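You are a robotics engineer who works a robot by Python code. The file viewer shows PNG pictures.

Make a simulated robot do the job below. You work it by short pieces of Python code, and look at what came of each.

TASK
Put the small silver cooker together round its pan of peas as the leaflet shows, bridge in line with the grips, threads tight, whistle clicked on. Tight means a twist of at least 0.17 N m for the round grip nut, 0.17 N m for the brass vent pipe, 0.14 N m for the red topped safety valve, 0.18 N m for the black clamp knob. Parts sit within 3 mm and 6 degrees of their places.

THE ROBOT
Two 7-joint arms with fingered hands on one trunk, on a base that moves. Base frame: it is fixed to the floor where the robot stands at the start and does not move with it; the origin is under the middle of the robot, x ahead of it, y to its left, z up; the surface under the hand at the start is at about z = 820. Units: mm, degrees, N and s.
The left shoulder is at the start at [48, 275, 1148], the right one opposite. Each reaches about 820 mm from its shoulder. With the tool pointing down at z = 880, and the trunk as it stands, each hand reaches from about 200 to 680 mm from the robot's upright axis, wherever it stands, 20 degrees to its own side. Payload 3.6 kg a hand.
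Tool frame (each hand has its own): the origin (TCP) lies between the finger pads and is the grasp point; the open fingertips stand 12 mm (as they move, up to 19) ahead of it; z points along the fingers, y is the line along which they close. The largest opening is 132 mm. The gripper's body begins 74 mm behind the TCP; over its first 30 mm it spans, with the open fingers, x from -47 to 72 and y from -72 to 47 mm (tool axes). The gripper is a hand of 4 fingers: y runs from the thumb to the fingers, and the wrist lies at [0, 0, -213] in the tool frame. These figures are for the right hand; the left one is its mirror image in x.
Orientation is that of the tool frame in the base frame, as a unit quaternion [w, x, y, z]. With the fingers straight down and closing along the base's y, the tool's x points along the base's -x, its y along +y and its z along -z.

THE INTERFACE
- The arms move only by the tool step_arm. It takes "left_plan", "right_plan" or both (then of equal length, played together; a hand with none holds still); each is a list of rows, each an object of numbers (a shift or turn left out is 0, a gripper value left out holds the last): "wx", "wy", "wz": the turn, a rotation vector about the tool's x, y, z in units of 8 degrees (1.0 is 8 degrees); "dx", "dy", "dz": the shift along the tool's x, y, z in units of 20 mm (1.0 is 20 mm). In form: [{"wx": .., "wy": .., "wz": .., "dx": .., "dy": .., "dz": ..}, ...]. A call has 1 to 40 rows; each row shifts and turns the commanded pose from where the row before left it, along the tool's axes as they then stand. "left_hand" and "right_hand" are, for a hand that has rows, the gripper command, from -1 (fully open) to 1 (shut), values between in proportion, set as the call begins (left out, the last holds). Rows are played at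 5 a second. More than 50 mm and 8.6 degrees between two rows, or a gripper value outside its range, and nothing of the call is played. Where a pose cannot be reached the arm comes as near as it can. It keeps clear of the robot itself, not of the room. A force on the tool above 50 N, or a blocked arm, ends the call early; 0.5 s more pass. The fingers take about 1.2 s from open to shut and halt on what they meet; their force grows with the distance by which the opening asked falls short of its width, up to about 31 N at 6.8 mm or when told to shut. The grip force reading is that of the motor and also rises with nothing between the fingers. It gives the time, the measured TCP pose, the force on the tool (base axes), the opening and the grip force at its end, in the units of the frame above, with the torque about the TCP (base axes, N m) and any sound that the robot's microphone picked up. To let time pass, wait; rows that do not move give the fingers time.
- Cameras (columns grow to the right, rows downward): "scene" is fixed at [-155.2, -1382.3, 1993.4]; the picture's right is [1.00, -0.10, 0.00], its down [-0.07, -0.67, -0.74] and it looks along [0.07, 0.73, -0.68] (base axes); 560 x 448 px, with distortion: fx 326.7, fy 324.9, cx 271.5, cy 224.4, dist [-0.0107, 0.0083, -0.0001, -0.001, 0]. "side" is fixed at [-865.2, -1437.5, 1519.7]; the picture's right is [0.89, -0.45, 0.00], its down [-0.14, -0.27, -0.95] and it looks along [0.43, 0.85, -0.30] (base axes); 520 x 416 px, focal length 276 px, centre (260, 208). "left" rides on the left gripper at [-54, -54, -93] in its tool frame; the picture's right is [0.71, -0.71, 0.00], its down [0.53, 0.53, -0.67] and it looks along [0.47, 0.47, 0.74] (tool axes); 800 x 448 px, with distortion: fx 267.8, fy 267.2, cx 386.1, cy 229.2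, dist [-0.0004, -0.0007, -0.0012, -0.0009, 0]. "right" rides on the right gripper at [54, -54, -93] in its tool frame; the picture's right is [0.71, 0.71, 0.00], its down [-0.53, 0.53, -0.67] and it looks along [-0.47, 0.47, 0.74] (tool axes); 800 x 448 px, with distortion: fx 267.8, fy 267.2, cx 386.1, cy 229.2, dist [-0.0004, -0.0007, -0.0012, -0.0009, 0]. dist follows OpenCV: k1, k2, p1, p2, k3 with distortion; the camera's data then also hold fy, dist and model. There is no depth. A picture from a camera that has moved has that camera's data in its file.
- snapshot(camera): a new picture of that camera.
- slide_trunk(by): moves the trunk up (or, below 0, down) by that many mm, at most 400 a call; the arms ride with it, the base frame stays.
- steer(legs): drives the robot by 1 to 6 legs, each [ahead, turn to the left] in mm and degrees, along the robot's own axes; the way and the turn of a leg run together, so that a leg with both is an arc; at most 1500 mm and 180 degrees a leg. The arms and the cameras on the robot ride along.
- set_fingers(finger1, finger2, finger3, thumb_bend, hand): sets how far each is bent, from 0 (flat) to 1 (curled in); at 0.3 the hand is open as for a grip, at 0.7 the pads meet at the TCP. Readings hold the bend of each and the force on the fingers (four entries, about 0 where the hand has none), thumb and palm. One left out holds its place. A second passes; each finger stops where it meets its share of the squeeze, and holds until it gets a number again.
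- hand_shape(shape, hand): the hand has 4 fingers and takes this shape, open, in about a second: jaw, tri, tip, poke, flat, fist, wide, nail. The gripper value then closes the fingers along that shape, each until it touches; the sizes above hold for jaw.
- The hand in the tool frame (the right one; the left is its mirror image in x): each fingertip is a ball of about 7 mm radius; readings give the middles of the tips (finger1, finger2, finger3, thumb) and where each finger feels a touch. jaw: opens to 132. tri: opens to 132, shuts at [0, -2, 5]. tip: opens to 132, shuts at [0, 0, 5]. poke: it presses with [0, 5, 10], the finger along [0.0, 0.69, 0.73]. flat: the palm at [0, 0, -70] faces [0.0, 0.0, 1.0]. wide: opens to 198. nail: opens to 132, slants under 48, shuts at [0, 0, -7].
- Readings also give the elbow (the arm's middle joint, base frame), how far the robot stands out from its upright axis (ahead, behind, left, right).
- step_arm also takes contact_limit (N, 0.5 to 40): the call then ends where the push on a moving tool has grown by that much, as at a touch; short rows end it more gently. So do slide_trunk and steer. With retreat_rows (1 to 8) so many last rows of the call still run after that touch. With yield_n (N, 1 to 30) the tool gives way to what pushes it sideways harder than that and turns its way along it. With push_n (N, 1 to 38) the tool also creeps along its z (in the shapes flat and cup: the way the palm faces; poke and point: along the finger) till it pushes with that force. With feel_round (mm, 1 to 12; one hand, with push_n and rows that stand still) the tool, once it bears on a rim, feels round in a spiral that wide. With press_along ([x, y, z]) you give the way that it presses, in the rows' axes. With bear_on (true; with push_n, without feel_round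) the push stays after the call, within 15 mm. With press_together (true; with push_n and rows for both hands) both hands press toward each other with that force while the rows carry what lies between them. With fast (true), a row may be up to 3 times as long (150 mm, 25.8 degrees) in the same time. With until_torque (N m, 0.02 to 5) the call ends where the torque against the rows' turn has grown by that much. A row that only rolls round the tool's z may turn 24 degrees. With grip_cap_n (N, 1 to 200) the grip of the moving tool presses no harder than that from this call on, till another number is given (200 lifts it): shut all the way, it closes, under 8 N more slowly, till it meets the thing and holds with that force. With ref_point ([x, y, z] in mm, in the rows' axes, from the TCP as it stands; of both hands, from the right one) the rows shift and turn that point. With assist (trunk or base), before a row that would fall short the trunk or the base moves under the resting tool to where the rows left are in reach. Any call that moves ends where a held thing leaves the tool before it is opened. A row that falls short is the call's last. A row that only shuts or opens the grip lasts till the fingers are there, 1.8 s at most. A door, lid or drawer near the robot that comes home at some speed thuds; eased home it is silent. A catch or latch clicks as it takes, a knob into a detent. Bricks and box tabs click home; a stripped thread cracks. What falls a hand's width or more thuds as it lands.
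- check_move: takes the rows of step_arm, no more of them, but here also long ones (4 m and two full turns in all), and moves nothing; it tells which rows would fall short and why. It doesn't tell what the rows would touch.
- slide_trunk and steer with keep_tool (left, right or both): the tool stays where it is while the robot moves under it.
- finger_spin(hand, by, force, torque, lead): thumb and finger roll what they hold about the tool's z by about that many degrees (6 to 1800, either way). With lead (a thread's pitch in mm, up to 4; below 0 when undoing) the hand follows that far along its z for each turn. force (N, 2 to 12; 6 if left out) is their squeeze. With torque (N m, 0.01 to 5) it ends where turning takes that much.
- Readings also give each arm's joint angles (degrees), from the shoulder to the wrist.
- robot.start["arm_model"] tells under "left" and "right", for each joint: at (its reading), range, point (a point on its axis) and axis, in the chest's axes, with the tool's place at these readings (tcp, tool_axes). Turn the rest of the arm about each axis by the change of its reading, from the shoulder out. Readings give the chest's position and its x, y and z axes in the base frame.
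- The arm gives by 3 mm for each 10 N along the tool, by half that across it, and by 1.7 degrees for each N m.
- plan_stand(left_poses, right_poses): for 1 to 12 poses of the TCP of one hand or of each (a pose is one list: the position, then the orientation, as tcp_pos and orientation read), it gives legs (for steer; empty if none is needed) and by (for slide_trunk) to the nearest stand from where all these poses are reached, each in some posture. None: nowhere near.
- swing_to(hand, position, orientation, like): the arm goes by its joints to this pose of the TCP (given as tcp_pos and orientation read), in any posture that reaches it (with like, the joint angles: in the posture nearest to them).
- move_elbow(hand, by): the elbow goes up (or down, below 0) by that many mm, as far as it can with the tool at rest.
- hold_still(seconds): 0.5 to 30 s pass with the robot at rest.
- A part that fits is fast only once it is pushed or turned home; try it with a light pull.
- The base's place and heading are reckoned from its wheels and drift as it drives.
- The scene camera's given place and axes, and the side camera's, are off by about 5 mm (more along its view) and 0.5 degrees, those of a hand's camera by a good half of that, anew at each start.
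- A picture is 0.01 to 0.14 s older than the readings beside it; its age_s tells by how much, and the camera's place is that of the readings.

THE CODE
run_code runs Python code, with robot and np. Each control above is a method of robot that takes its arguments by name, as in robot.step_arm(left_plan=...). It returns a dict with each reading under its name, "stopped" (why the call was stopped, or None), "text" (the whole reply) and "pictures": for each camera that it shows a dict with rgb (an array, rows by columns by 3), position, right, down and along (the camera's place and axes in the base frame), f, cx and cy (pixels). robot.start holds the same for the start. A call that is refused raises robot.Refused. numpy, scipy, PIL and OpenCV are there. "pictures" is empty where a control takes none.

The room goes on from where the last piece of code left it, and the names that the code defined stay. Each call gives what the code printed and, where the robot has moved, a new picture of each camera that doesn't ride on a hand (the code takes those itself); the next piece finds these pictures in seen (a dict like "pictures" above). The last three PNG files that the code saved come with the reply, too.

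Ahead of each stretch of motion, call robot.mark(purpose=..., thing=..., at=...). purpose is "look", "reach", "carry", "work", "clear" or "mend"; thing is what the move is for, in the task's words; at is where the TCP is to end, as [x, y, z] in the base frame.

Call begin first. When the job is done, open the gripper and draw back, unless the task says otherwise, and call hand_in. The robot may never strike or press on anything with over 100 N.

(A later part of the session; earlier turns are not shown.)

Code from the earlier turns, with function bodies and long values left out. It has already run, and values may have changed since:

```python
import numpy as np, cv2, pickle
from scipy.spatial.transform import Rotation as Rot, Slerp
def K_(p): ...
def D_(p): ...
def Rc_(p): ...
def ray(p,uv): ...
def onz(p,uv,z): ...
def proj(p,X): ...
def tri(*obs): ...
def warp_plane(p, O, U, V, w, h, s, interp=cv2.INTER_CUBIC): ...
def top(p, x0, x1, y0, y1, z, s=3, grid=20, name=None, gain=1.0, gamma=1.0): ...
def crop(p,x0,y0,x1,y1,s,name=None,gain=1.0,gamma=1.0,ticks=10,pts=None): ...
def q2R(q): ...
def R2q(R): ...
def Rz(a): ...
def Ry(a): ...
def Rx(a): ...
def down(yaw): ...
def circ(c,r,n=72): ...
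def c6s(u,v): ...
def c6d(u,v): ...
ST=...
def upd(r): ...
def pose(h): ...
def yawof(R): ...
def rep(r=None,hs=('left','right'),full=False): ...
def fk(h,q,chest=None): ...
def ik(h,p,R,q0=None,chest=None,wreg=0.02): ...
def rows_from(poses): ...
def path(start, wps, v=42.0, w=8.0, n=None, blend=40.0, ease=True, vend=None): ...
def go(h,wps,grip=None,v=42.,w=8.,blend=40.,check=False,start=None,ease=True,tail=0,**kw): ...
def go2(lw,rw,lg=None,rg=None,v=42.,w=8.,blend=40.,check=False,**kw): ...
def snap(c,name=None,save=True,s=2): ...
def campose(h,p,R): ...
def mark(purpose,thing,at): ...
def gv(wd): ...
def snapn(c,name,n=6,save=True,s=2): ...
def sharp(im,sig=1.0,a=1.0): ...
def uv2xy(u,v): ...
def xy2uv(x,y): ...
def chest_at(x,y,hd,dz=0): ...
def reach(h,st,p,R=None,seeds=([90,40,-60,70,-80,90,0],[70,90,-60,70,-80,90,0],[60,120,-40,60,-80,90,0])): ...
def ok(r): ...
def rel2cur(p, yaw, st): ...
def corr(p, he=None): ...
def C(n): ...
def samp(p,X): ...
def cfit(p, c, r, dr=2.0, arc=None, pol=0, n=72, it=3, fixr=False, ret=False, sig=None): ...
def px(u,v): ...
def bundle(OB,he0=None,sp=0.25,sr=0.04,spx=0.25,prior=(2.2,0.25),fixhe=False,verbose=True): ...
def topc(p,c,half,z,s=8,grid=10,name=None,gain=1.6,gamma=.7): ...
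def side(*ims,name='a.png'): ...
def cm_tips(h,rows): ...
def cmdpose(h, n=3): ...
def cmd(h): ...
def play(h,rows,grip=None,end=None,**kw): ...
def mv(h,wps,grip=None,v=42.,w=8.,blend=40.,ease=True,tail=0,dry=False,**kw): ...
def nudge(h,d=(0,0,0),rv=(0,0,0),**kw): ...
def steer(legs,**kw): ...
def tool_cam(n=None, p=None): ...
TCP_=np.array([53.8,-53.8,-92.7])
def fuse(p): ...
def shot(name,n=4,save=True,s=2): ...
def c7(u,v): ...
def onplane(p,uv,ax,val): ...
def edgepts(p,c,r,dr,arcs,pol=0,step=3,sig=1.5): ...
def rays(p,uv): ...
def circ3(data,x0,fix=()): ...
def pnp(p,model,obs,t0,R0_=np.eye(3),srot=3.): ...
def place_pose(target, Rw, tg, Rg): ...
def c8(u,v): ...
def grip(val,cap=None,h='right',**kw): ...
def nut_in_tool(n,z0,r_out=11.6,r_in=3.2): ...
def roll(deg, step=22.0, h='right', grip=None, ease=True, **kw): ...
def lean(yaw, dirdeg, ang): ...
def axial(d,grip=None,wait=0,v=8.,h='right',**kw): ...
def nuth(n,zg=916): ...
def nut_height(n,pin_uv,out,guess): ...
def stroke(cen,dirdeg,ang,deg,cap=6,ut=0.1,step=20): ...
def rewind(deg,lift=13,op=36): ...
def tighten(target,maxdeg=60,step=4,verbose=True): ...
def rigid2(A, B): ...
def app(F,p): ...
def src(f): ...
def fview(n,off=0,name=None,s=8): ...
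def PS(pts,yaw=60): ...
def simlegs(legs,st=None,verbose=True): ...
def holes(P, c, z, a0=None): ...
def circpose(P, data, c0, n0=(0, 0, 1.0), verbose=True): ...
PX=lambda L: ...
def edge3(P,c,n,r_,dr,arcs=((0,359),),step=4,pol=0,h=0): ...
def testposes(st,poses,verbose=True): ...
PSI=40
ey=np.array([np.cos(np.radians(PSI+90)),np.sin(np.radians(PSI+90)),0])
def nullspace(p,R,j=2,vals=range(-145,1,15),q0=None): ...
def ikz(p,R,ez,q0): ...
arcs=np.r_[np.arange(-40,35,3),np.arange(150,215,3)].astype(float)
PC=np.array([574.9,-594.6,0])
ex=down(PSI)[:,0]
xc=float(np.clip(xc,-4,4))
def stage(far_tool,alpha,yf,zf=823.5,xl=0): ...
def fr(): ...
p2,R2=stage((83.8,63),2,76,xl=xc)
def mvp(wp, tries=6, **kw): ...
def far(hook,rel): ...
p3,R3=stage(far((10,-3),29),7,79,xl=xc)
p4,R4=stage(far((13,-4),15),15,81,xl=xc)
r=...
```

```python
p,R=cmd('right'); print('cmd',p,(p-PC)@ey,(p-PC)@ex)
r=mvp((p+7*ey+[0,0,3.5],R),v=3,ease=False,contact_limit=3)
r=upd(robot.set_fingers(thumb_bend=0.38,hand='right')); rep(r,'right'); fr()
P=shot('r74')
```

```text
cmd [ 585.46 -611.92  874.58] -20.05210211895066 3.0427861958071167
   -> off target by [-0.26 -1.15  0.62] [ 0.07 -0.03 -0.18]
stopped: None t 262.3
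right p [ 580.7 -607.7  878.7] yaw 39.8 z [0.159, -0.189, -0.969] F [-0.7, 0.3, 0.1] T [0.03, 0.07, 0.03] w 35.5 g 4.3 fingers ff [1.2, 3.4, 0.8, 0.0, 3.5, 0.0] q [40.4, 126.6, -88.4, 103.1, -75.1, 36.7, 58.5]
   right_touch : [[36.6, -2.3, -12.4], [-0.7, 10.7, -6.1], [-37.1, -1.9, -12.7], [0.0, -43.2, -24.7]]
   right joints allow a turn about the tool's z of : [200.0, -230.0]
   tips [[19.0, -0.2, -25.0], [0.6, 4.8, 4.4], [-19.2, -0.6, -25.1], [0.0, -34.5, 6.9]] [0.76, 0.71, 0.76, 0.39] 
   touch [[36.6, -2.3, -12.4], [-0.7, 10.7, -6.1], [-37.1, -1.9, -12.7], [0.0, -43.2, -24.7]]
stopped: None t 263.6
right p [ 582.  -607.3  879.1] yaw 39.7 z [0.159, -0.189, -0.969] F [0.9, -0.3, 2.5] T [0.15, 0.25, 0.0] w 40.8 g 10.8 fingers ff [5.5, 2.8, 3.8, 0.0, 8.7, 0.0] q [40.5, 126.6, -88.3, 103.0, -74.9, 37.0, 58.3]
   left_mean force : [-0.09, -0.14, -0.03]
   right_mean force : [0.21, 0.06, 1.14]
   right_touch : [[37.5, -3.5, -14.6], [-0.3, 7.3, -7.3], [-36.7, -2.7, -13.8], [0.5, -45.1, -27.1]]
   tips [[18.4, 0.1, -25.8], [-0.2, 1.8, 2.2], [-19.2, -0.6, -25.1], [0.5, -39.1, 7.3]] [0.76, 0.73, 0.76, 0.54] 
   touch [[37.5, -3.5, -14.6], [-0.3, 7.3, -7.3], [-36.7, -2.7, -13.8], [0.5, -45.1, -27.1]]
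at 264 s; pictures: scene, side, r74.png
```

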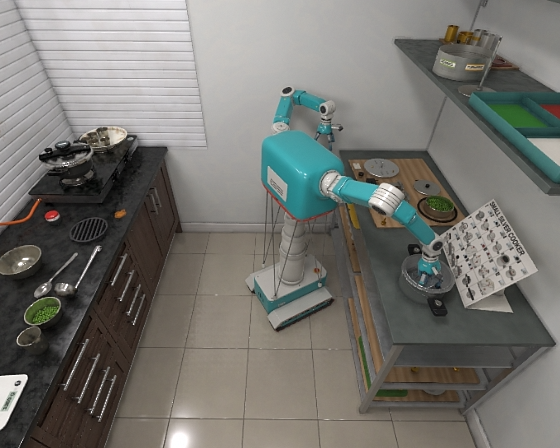

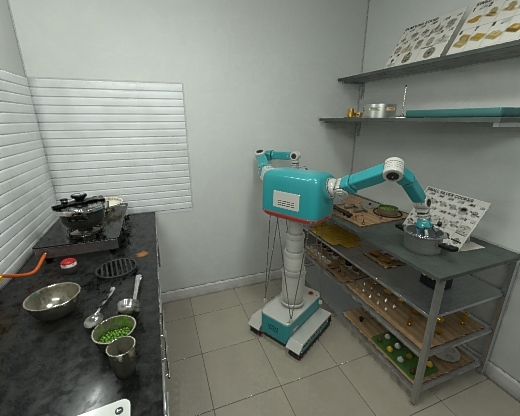

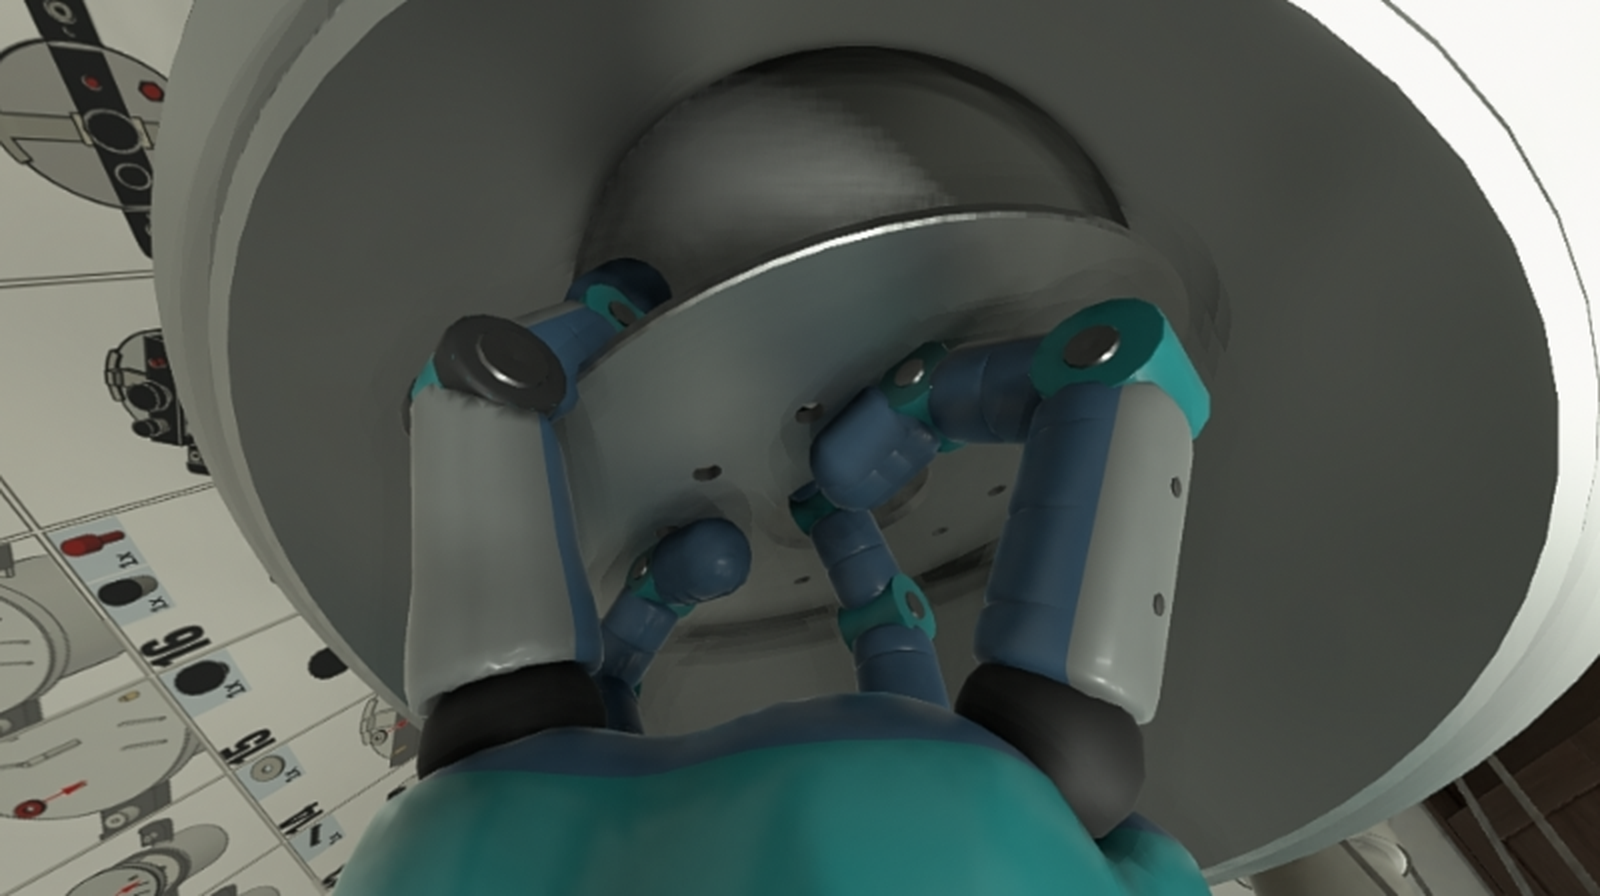

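```python
r=upd(robot.set_fingers(thumb_bend=0.38,hand='right')); rep(r,'right'); fr()
P=shot('r75')
```

```text
stopped: None t 264.9
right p [ 581.4 -606.6  878.5] yaw 39.8 z [0.162, -0.192, -0.968] F [-0.2, 0.0, -0.6] T [-0.01, -0.04, -0.02] w 61.2 g 0.4 fingers ff [0.2, 1.1, 0.1, 0.1, 0.0, 0.1] q [40.3, 126.5, -88.3, 103.1, -75.3, 36.6, 58.7]
   left_mean force : [-0.17, -0.07, 0.1]
   right_mean force : [-0.23, 0.11, -0.25]
   right_touch : [None, [-0.2, 3.4, -7.4], None, None]
   tips [[19.7, 0.3, -25.1], [-0.7, 0.9, 0.8], [-19.2, -0.6, -25.1], [-0.3, -67.5, 5.0]] [0.76, 0.74, 0.75, 0.36] 
   touch [None, [-0.2, 3.4, -7.4], None, None]
at 265 s; pictures: scene, side, r75.png
```

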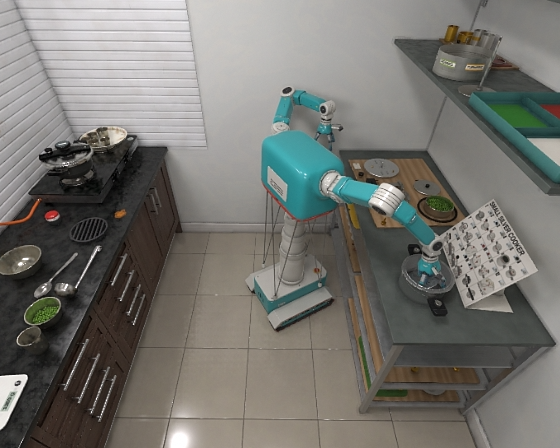

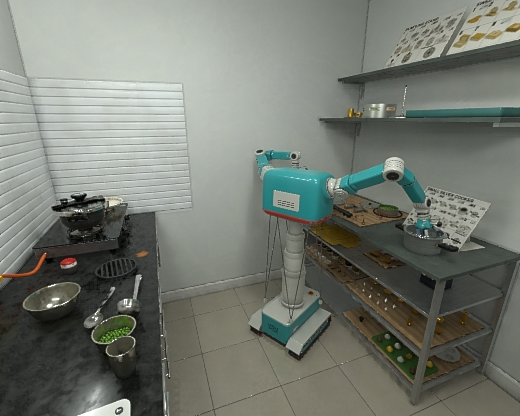

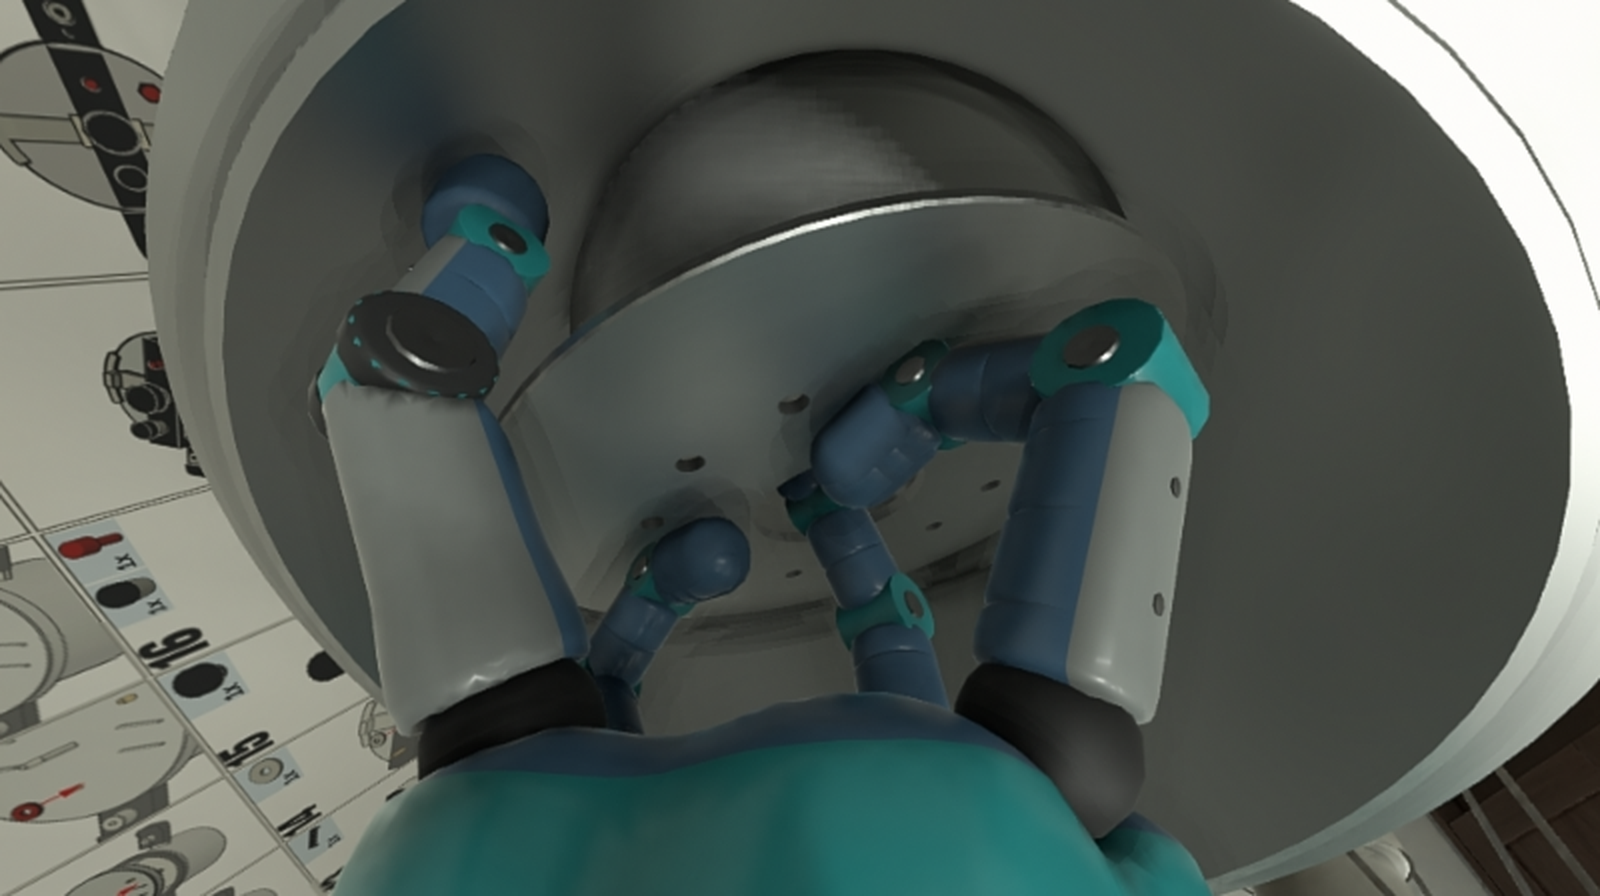

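```python
def triv(n,pts,angs,t0,R0_):
    mod={i:np.r_[45.8*np.cos(np.radians(a)),45.8*np.sin(np.radians(a)),0] for i,a in enumerate(angs)}
    t,Rm=pnp(C(n),mod,dict(enumerate(PX(pts))),t0,R0_,srot=100); nn=Rm[:,2]
    print('centre y',(t-PC)@ey,'x',(t-PC)@ex,'z',t[2],'tilt',np.degrees(np.arccos(nn[2])),'toward',np.degrees(np.arctan2(nn[1],nn[0])))
    dn=np.cross(np.cross(nn,[0,0,1.]),nn); dn/=-np.linalg.norm(dn); f=t+80.3*dn-3*nn; print('low rim y',(f-PC)@ey,'x',(f-PC)@ex,'z',f[2]); return t,Rm,f
Rt0=Rot.from_rotvec(-np.cross(ey,[0,0,1.])*np.radians(33)).as_matrix()@Rz(35)
t,Rm,f=triv('r75',[(793,404),(690,464),(652,523),(794,574),(934,526),(990,485)],[-110,-80,-50,40,100,130],PC+[0,0,868]+15*ey,Rt0)
p,R=pose('right'); hk=p+R@[0,3.4,-7.4]; print('hook',(hk-PC)@ey,hk[2],np.linalg.norm(hk-f))
P=C('r75'); print(cfit(P,PC+[0,0,929],88.3,2.5,arc=(215,330)))
```

```text
pnp t [ 568.15 -587.32  874.49] rot [-2.51  0.94 -1.25] res px 0.26
centre y 9.916042262504991 x 0.4888299990801513 z 874.4870305204512 tilt 35.42583290505198 toward 127.9600874499196
low rim y 73.5705138446258 x -1.778430340095095 z 825.4966459725077
hook -8.218245440606074 884.8065587562323 101.13058465978199
{'c': array([ 574.7 , -594.25,  929.  ]), 'r': 88.6672157171486, 'med': 0.02891074705590313, 'n': 41, 'uv': array([385.54, 332.05])}
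at 265 s; pictures: none, as the robot has not moved
```

```python
def hookpose(theta,alpha,yf,hk=(3.4,-7.4),xl=-3.):
    R=lean(PSI,PSI+90,alpha); w=PC+(yf-101.3*np.cos(np.radians(theta)))*ey+[0,0,825.5+101.3*np.sin(np.radians(theta))]
    return w-R@np.array([xl,hk[0],hk[1]]),R
print(hookpose(35.4,14.4,73.6)[0],cmd('right')[0])
r=mvp(hookpose(30,27,78.5),v=4,w=3,ease=False,contact_limit=3)
P=shot('r76')
```

```text
[ 581.67 -607.33  877.86] [ 580.96 -606.55  878.08]
   -> off target by [-0.34 -0.81  0.3 ] [0.26 0.09 0.06]
stopped: None t 266.3
right p [ 582.3 -609.3  871.4] yaw 40.0 z [0.291, -0.343, -0.893] F [0.3, 0.4, -1.0] T [0.01, -0.02, 0.01] w 60.3 g 0.4 fingers ff [0.0, 0.9, 0.0, 0.0, 0.1, 0.0] q [34.7, 127.3, -87.0, 112.5, -110.8, 29.5, 93.7]
   right_touch : [None, [-0.7, 1.1, -6.3], None, None]
   right joints allow a turn about the tool's z of : [80.0, -340.0]
   tips [[19.7, 0.3, -25.1], [-0.7, 0.9, 0.8], [-19.2, -0.6, -25.1], [0.1, -66.6, 4.7]] [0.76, 0.74, 0.75, 0.37] 
   touch [None, [-0.7, 1.1, -6.3], None, None]
at 266 s; pictures: scene, side, r76.png
```

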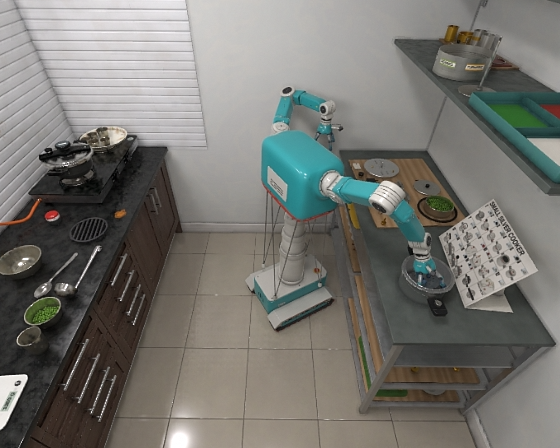

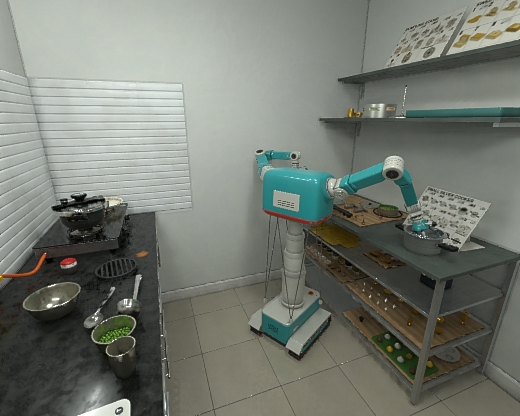

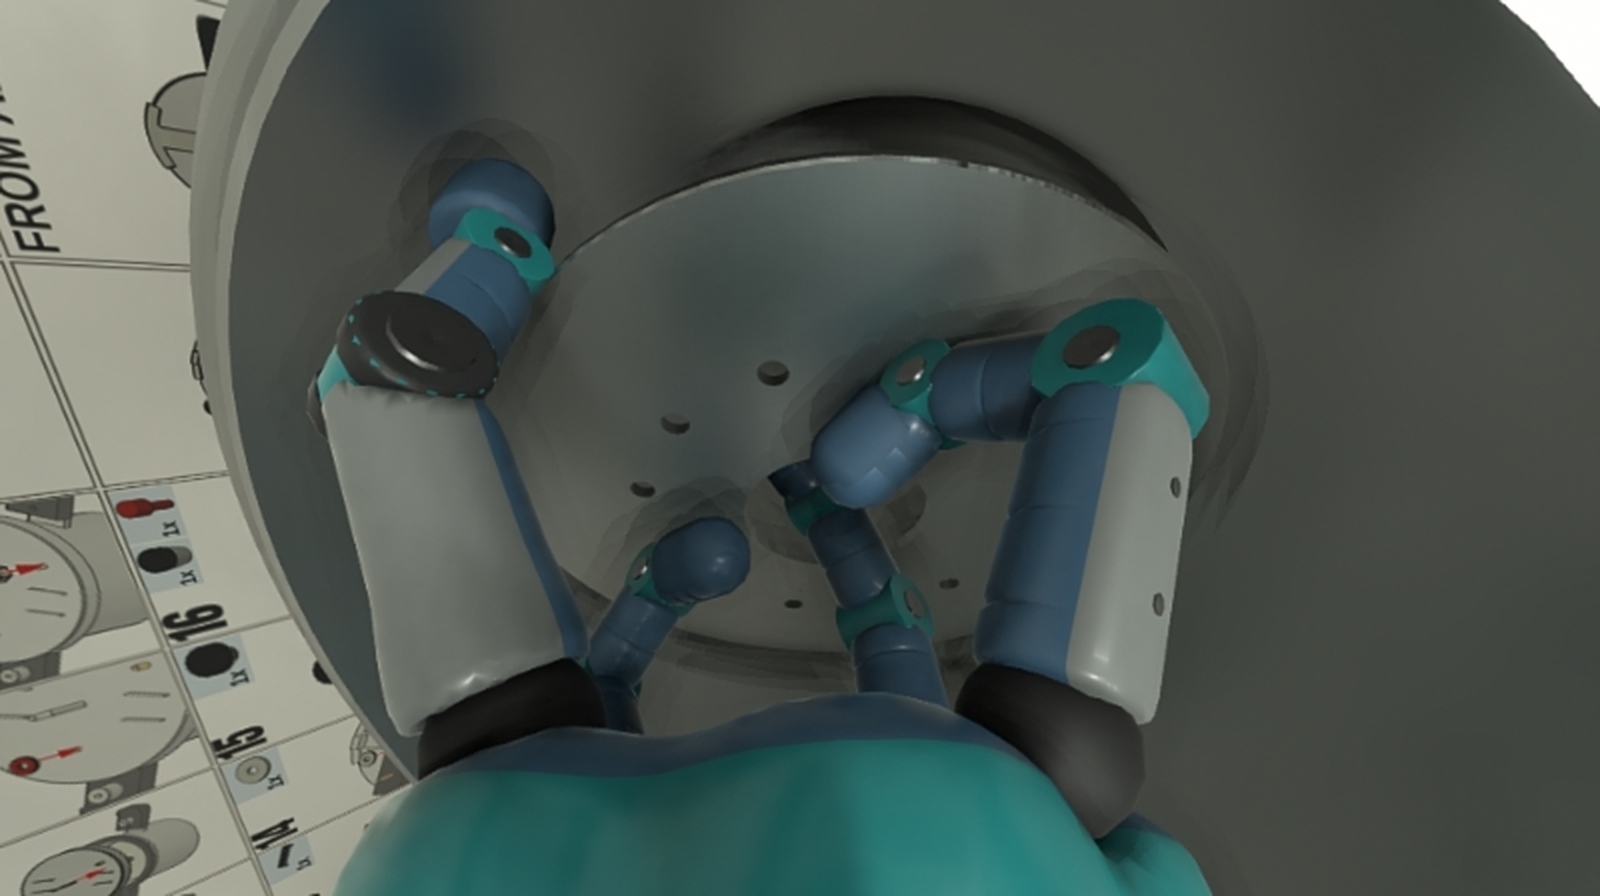

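```python
t,Rm,f=triv('r76',[(773,373),(675,424),(642,489),(793,604),(949,583)],[-110,-80,-50,40,100],t,Rm)
yf=(f-PC)@ey
mv('right',[hookpose(21,31.5,yf+6,hk=(1.1,-6.3))],v=4,w=3,dry=True)
print(ik('right',*hookpose(21,31.5,yf+6,hk=(1.1,-6.3))))
```

```text
pnp t [ 569.46 -589.02  867.98] rot [5.41 4.55 0.34] res px 0.22
centre y 7.774036349453987 x 0.5797556222640393 z 867.9834624209986 tilt 29.935757567897223 toward 119.68709517786286
low rim y 74.76375724139993 x -11.609927098589292 z 825.3117044306824
5 rows every row is in reach
right fingertips at the last pose, as now bent (base frame): [[560.0, -613.0, 878.0], [585.0, -611.0, 856.0], [590.0, -588.0, 878.0], [622.0, -655.0, 887.0]]
(array([  37.37,  124.7 ,  -91.41,  114.57, -129.64,   31.69,  110.97]), 0.005581112164489986, 0.0037834403555330907)
at 266 s; pictures: scene, side
```

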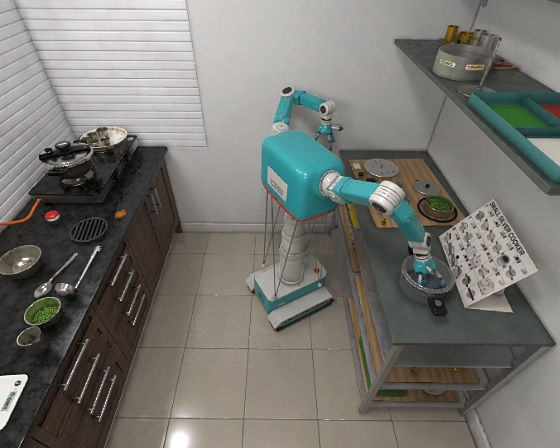

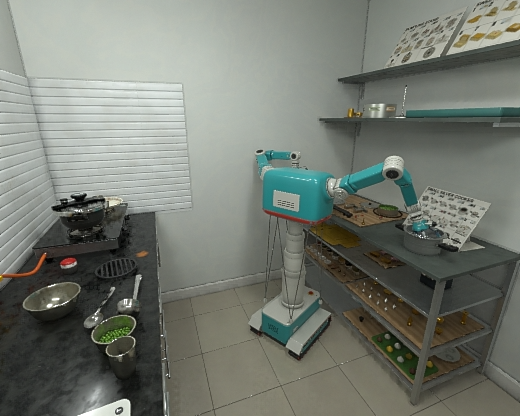

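```python
r=mvp(hookpose(20,31.5,81.5,hk=(1.1,-6.3)),v=4,w=2,ease=False,contact_limit=3)
P=shot('r77')
```

```text
-> off target by [ 0.18  0.16 -1.65] [ 0.32 -0.14  0.04]
stopped: None t 267.6
right p [ 584.3 -610.1  853.7] yaw 40.0 z [0.338, -0.395, -0.854] F [-0.2, -0.2, -1.5] T [-0.01, -0.01, 0.02] w 60.3 g 0.7 fingers ff [0.0, 0.9, 0.1, 0.0, 0.0, 0.0] q [36.4, 124.8, -91.1, 114.5, -130.2, 30.8, 111.7]
   right_touch : [None, [0.0, -0.7, -6.0], None, None]
   right joints allow a turn about the tool's z of : [70.0, -340.0]
   tips [[19.7, 0.3, -25.1], [-0.7, 0.9, 0.8], [-19.2, -0.6, -25.1], [0.1, -66.6, 4.7]] [0.76, 0.74, 0.75, 0.37] 
   touch [None, [0.0, -0.7, -6.0], None, None]
at 268 s; pictures: scene, side, r77.png
```

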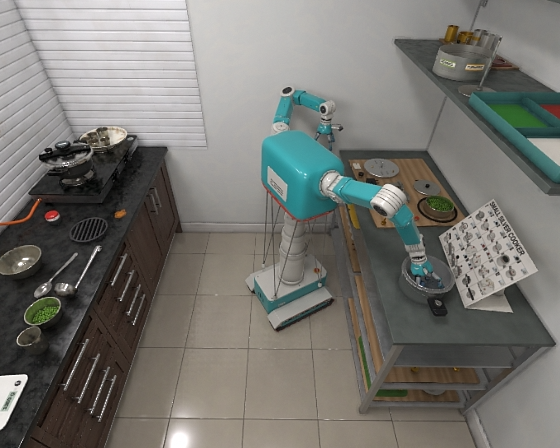

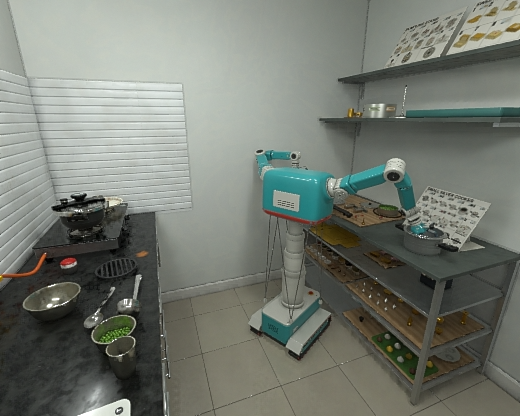

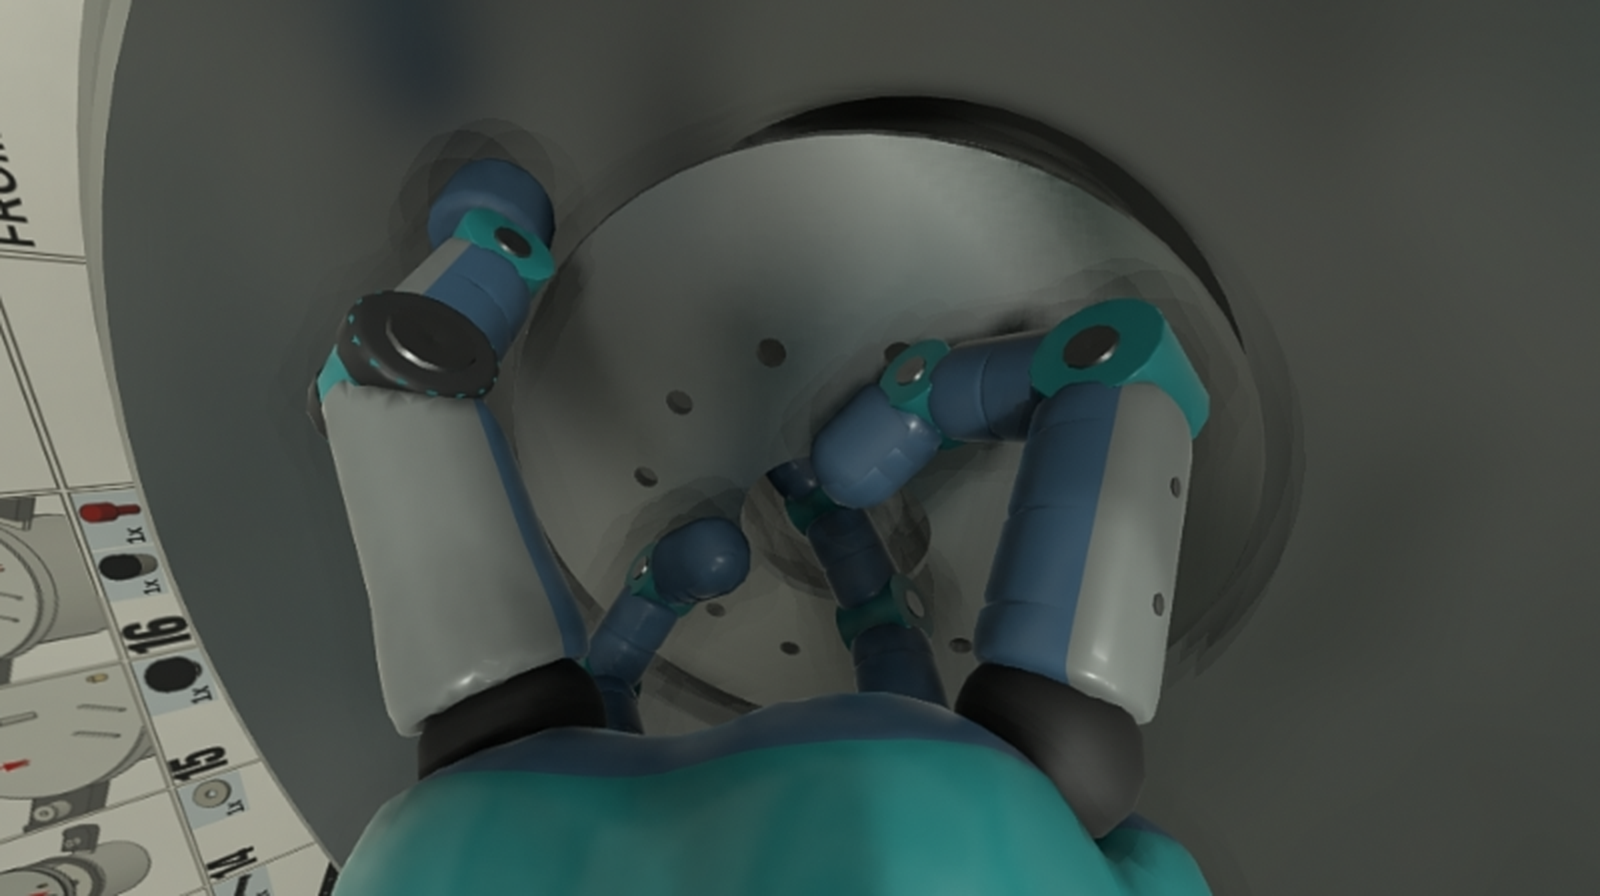

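```python
t,Rm,f=triv('r77',[(771,353),(679,402),(646,477),(715,609),(790,648),(960,646)],[-110,-80,-50,10,40,100],t,Rm)
p,R=pose('right')
for nm,v in (('ball',[-.7,.9,.8]),('thumb',[0,-66.6,4.7]),('body',[0,44,-114]),('cam',TCP_)):
    w=p+R@np.array(v); print(nm,'y %.1f x %.1f z %.1f'%((w-PC)@ey,(w-PC)@ex,w[2]),'over plate %.1f'%((w-t)@Rm[:,2]))
```

```text
pnp t [ 570.64 -588.61  855.13] rot [12.63  0.03  0.69] res px 0.24
centre y 7.324358058199605 x -0.5835141077455128 z 855.1324648076721 tilt 17.34352585293097 toward 117.33518650353155
low rim y 81.23602498936611 x -17.192538313107132 z 828.331423663679
ball y -17.6 x 2.1 z 852.6 over plate -9.9
thumb y -77.2 x 2.9 z 884.3 over plate 3.1
body y 79.0 x 3.2 z 928.2 over plate 90.3
cam y -15.7 x 57.1 z 960.6 over plate 90.2
at 268 s; pictures: none, as the robot has not moved
```

```python
def ballpose(y,z,alpha,x=2.,b=(-.7,.9,.8)):
    R=lean(PSI,PSI+90,alpha); return PC+y*ey+x*ex+[0,0,z]-R@np.array(b),R
mark('carry','trivet',ballpose(-8,835,24)[0])
r=mvp(ballpose(-17.5,835,27.5),v=4,w=2,ease=False,contact_limit=3)
if not r['stopped']: r=mvp(ballpose(-8,835,24),v=3,w=2,ease=False,contact_limit=3)
P=shot('r78')
```

```text
-> off target by [-0.26 -0.23 -1.33] [0.13 0.1  0.08]
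stopped: None t 269.0
right p [ 584.1 -610.3  834.8] yaw 40.1 z [0.296, -0.351, -0.888] F [0.6, -0.5, -1.3] T [0.0, 0.0, 0.02] w 60.3 g 0.4 fingers ff [0.1, 0.9, 0.1, 0.0, 0.1, 0.0] q [34.7, 121.9, -90.5, 110.5, -121.9, 28.2, 104.3]
   right_touch : [None, [0.2, 0.1, -6.6], None, None]
   right joints allow a turn about the tool's z of : [70.0, -340.0]
   tips [[19.7, 0.3, -25.1], [-0.7, 0.9, 0.8], [-19.2, -0.6, -25.1], [0.1, -66.6, 4.7]] [0.76, 0.74, 0.75, 0.37] 
   touch [None, [0.2, 0.1, -6.6], None, None]
   -> off target by [-0.09 -0.06  0.9 ] [-0.11  0.08 -0.08]
stopped: None t 270.3
right p [ 578.2 -602.9  837. ] yaw 39.9 z [0.26, -0.314, -0.913] F [-0.1, 0.1, -0.3] T [0.03, 0.01, 0.01] w 60.3 g 0.3 fingers ff [0.0, 0.1, 0.0, 0.1, 0.0, 0.1] q [33.9, 122.6, -89.1, 110.4, -112.3, 27.8, 95.8]
   right joints allow a turn about the tool's z of : [80.0, -340.0]
   tips [[19.7, 0.3, -25.1], [-0.7, 0.9, 0.8], [-19.2, -0.6, -25.1], [0.1, -66.6, 4.7]] [0.76, 0.74, 0.75, 0.37] 
   touch [None, [0.2, 0.1, -6.6], None, None]
at 270 s; pictures: scene, side, r78.png
```

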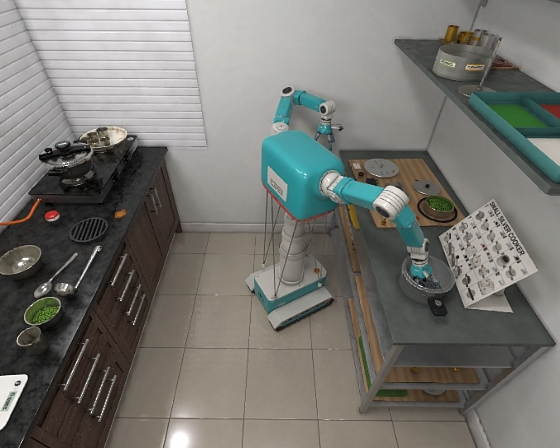

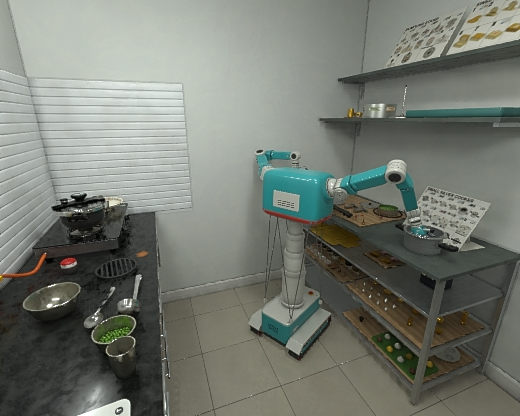

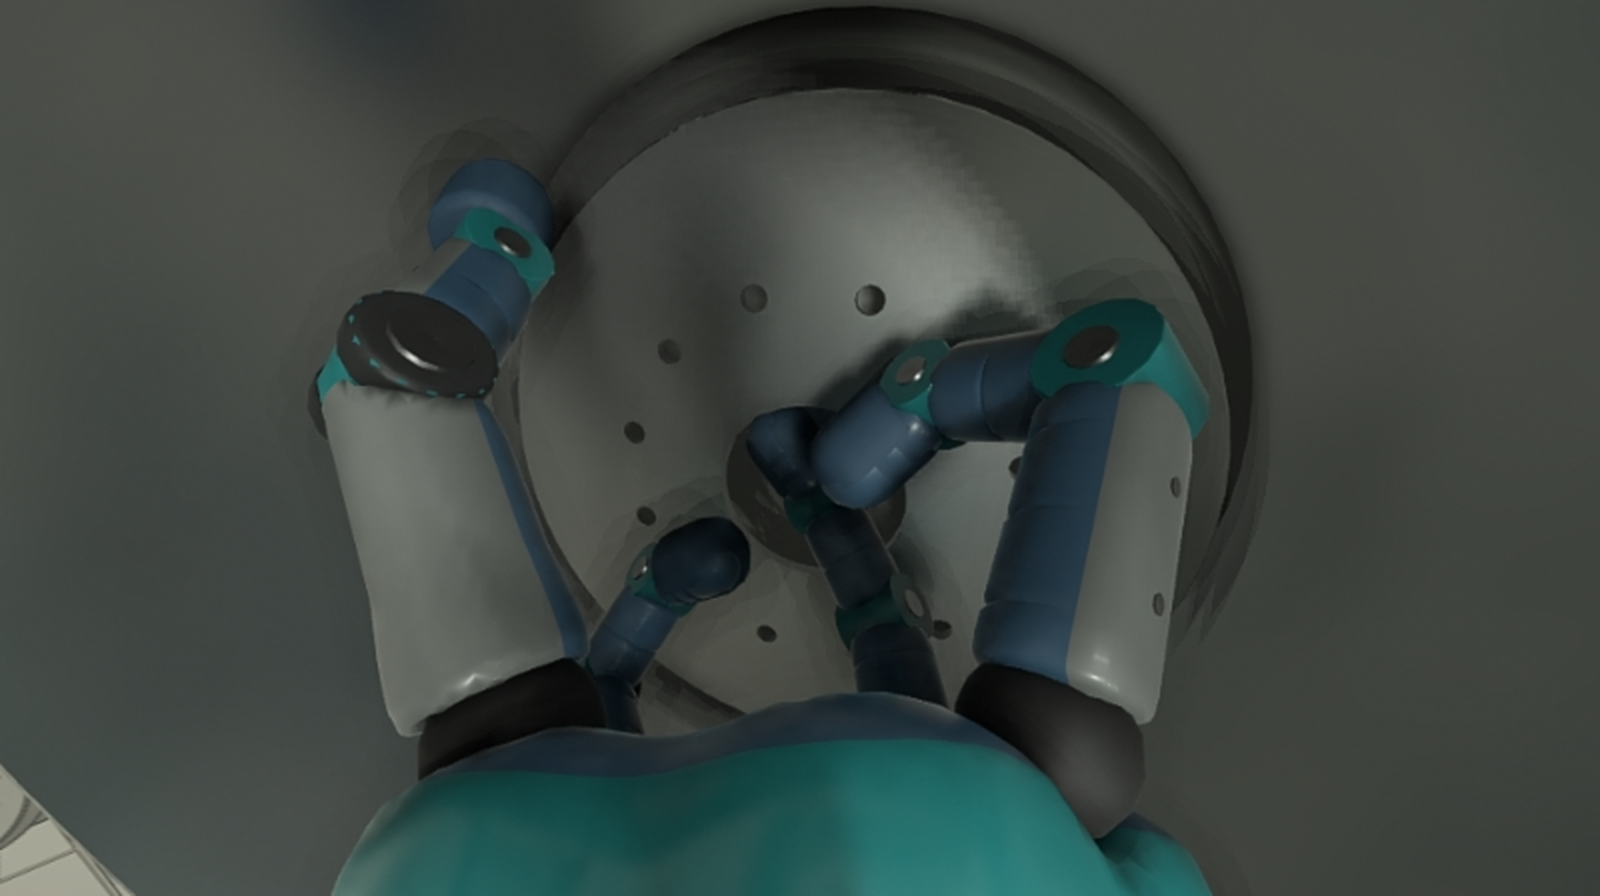

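```python
t,Rm,f=triv('r78',[(870,300),(754,298),(669,351),(634,432),(646,516),(766,633),(942,630)],[-140,-110,-80,-50,-20,40,100],t,Rz(35))
P=C('r78')
for z in (823,825):
    o=cfit(P,PC+[0,0,z],88,4,arc=(200,300)); print('floor',z,o,(o['c']-PC)@ey,(o['c']-PC)@ex)
o=cfit(P,t,80.3,3,arc=(190,300)); print('rim',o)
topc(P,PC,100,t[2],s=5,grid=20,name='a.png',gain=2,gamma=.8)
```

```text
pnp t [ 570.98 -589.52  838.33] rot [-0.11  0.36 -1.12] res px 0.62
centre y 6.4112789170794455 x -0.25782725431916675 z 838.3257938656865 tilt 0.37748777955301693 toward 50.97977085620613
low rim y 21.70131361040068 x -79.06678067685863 z 834.7968139109353
floor 823 {'c': array([ 574.43, -593.17,  823.  ]), 'r': 90.78853452106284, 'med': 0.03750244081189891, 'n': 52, 'uv': array([404.82, 227.  ])} 1.3984719063218687 -0.5552682141015443
floor 825 {'c': array([ 573.94, -594.08,  825.  ]), 'r': 89.29739718034132, 'med': 0.035651229365882386, 'n': 51, 'uv': array([404.83, 226.98])} 1.0189864996718458 0.3978022065719608
rim {'c': array([ 570.58, -589.9 ,  838.33]), 'r': 78.6179817383728, 'med': 0.058000593260707944, 'n': 72, 'uv': array([405.48, 247.  ])}
at 270 s; pictures: a.png
```

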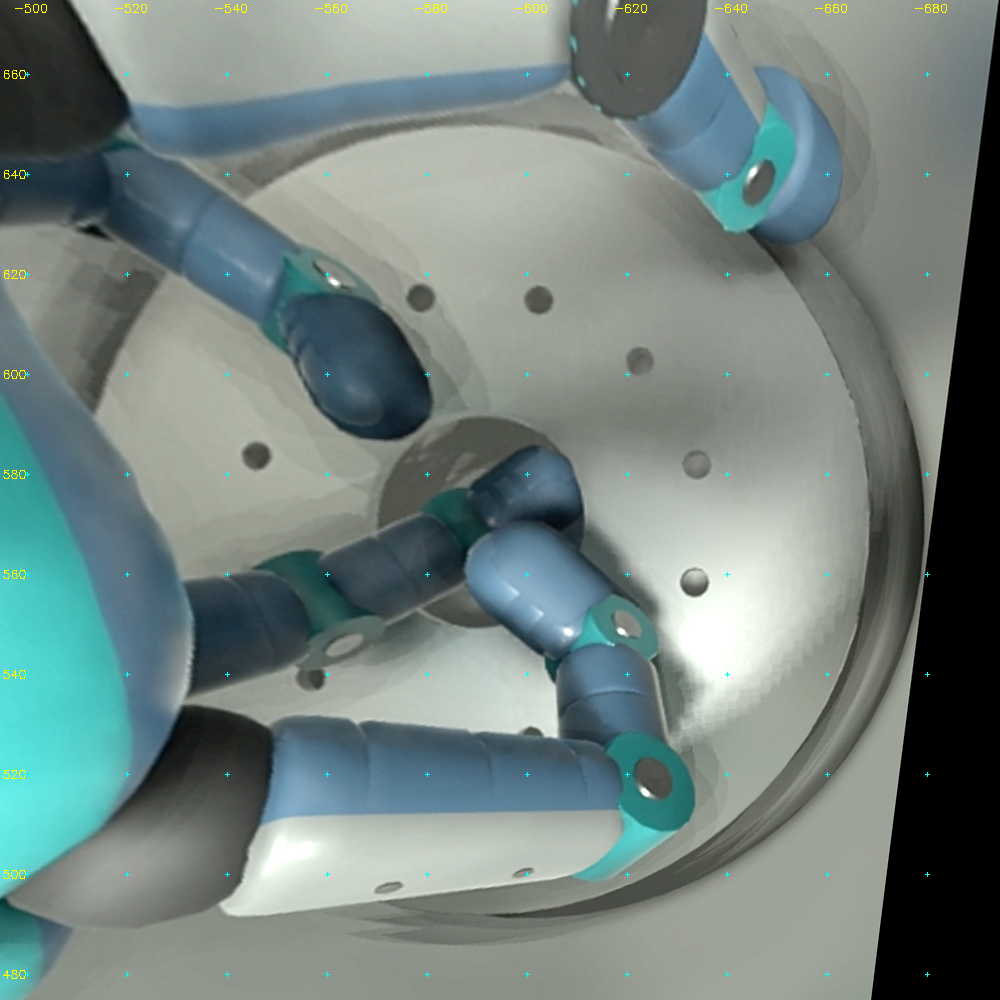

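```python
mark('work','trivet',ballpose(-13.8,834.3,24,x=4.8)[0])
r=mv('right',[ballpose(-8,834.3,24,x=2.5),ballpose(-13.8,834.3,24,x=4.8)],v=2,w=2,blend=1,ease=False,contact_limit=3); rep(r,'right')
P=shot('r79',save=False)
def trivflat(n,z=835.8):
    P=C(n); o=cfit(P,PC+[0,0,z]+3*ey,80.3,6,arc=(190,300)); o2=cfit(P,PC+[0,0,826],88.4,4,arc=(200,300)); print('rim',o,'\nfloor',o2); d=o['c']-o2['c']; print('offset y',d@ey,'x',d@ex)
    topc(P,PC,100,z,s=5,grid=20,name='a.png',gain=2,gamma=.8)
trivflat('r79')
```

```text
-> off target by [ 1.72 -0.31  1.2 ] [-0.01  0.14  0.03]
stopped: None t 271.6
right p [ 581.6 -609.4  836.6] yaw 40.1 z [0.259, -0.312, -0.914] F [0.0, 0.6, -0.5] T [0.03, -0.03, -0.01] w 59.3 g 0.2 fingers ff [0.0, 0.6, 0.1, 0.0, 0.0, 0.0] q [33.6, 122.4, -89.3, 109.0, -110.6, 26.8, 93.9]
   right_touch : [None, [1.6, -5.4, 3.2], None, None]
   right joints allow a turn about the tool's z of : [80.0, -340.0]
rim {'c': array([ 573.69, -594.25,  835.8 ]), 'r': 80.48096004815272, 'med': 0.06455055386877007, 'n': 72, 'uv': array([403.83, 248.84])} 
floor {'c': array([ 574.61, -594.36,  826.  ]), 'r': 88.63667297005323, 'med': 0.03774014545429338, 'n': 67, 'uv': array([406.55, 239.55])}
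offset y 0.667929563743481 x 0.6371786892442695
at 272 s; pictures: scene, side, a.png
```

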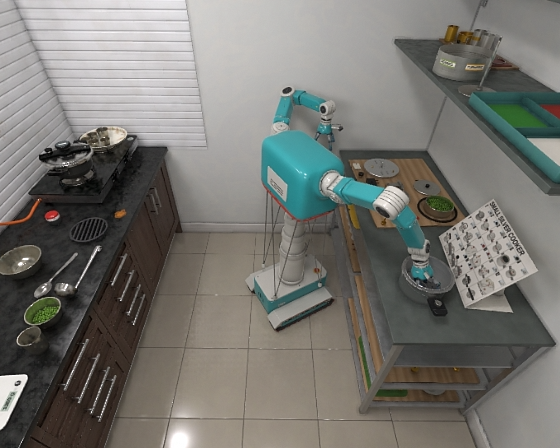

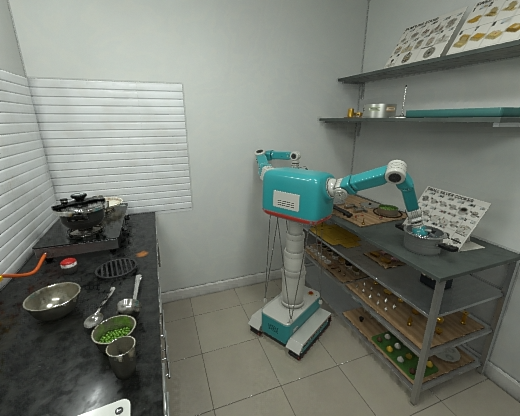

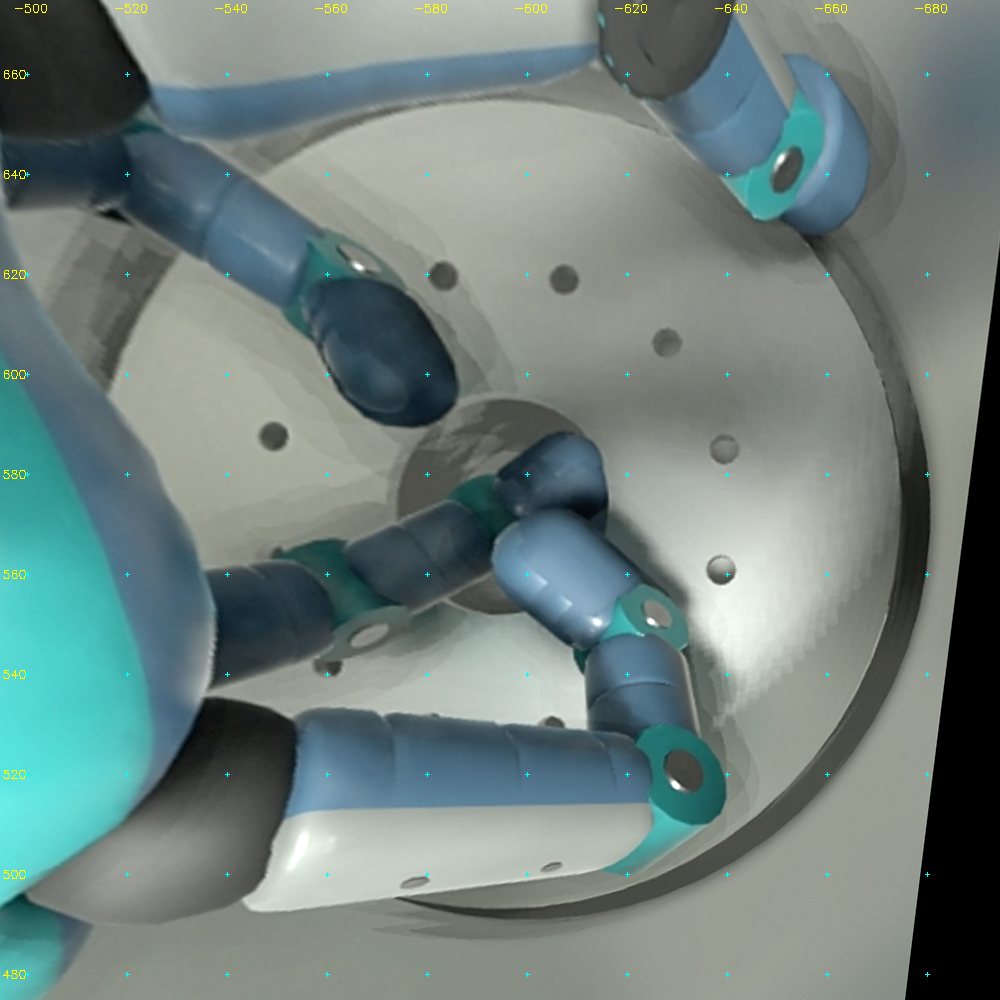

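```python
mark('clear','trivet',PC+[0,0,1010])
r=mv('right',[ballpose(-10.5,836,24,x=4),ballpose(-8,860,19,x=2),ballpose(-4,920,8,x=0),(PC+[5,10,1010],down(PSI))],v=22,w=5,blend=12); rep(r,'right')
P=shot('r80')
o=cfit(P,PC+[0,0,835.8],80.3,4); o2=cfit(P,PC+[0,0,929],88.6,2,arc=arcs); print(o,o2)
for n in ('r2','r3','r13','r14','r20','r22','r40','r41','r53','r67'):
    print(n,proj(C(n),[890,-110,885]).round(),end=' ')
```

```text
-> off target by [ 1.7  0.  -0.5] [ 0.15 -0.07  0.13]
stopped: None t 274.0
right p [ 581.6 -584.6 1009.5] yaw 40.1 z [0.001, 0.003, -1.0] F [-0.2, -0.9, -0.2] T [0.03, 0.01, 0.02] w 55.0 g 0.1 fingers ff [0.0, 0.0, 0.0, 0.0, 0.0, 0.1] q [46.5, 132.1, -73.9, 91.1, -54.5, 72.4, 41.1]
   right joints allow a turn about the tool's z of : [160.0, -220.0]
{'c': array([ 573.59, -595.38,  835.8 ]), 'r': 79.65325459510865, 'med': 0.07629273291668426, 'n': 55, 'uv': array([394.21,  86.56])} {'c': array([ 574.62, -595.13,  929.  ]), 'r': 88.54141230437956, 'med': 0.09165487984117959, 'n': 40, 'uv': array([395.7 , 126.86])}
r2 [[242. 242.]] r3 [[ -85. -105.]] r13 [[ -77. -239.]] r14 [[-27. -55.]] r20 [[-245.  211.]] r22 [[-432.  293.]] r40 [[253. 301.]] r41 [[143. 346.]] r53 [[   334. 162587.]] r67 [[342. 292.]]
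at 274 s; pictures: scene, side, r80.png
```

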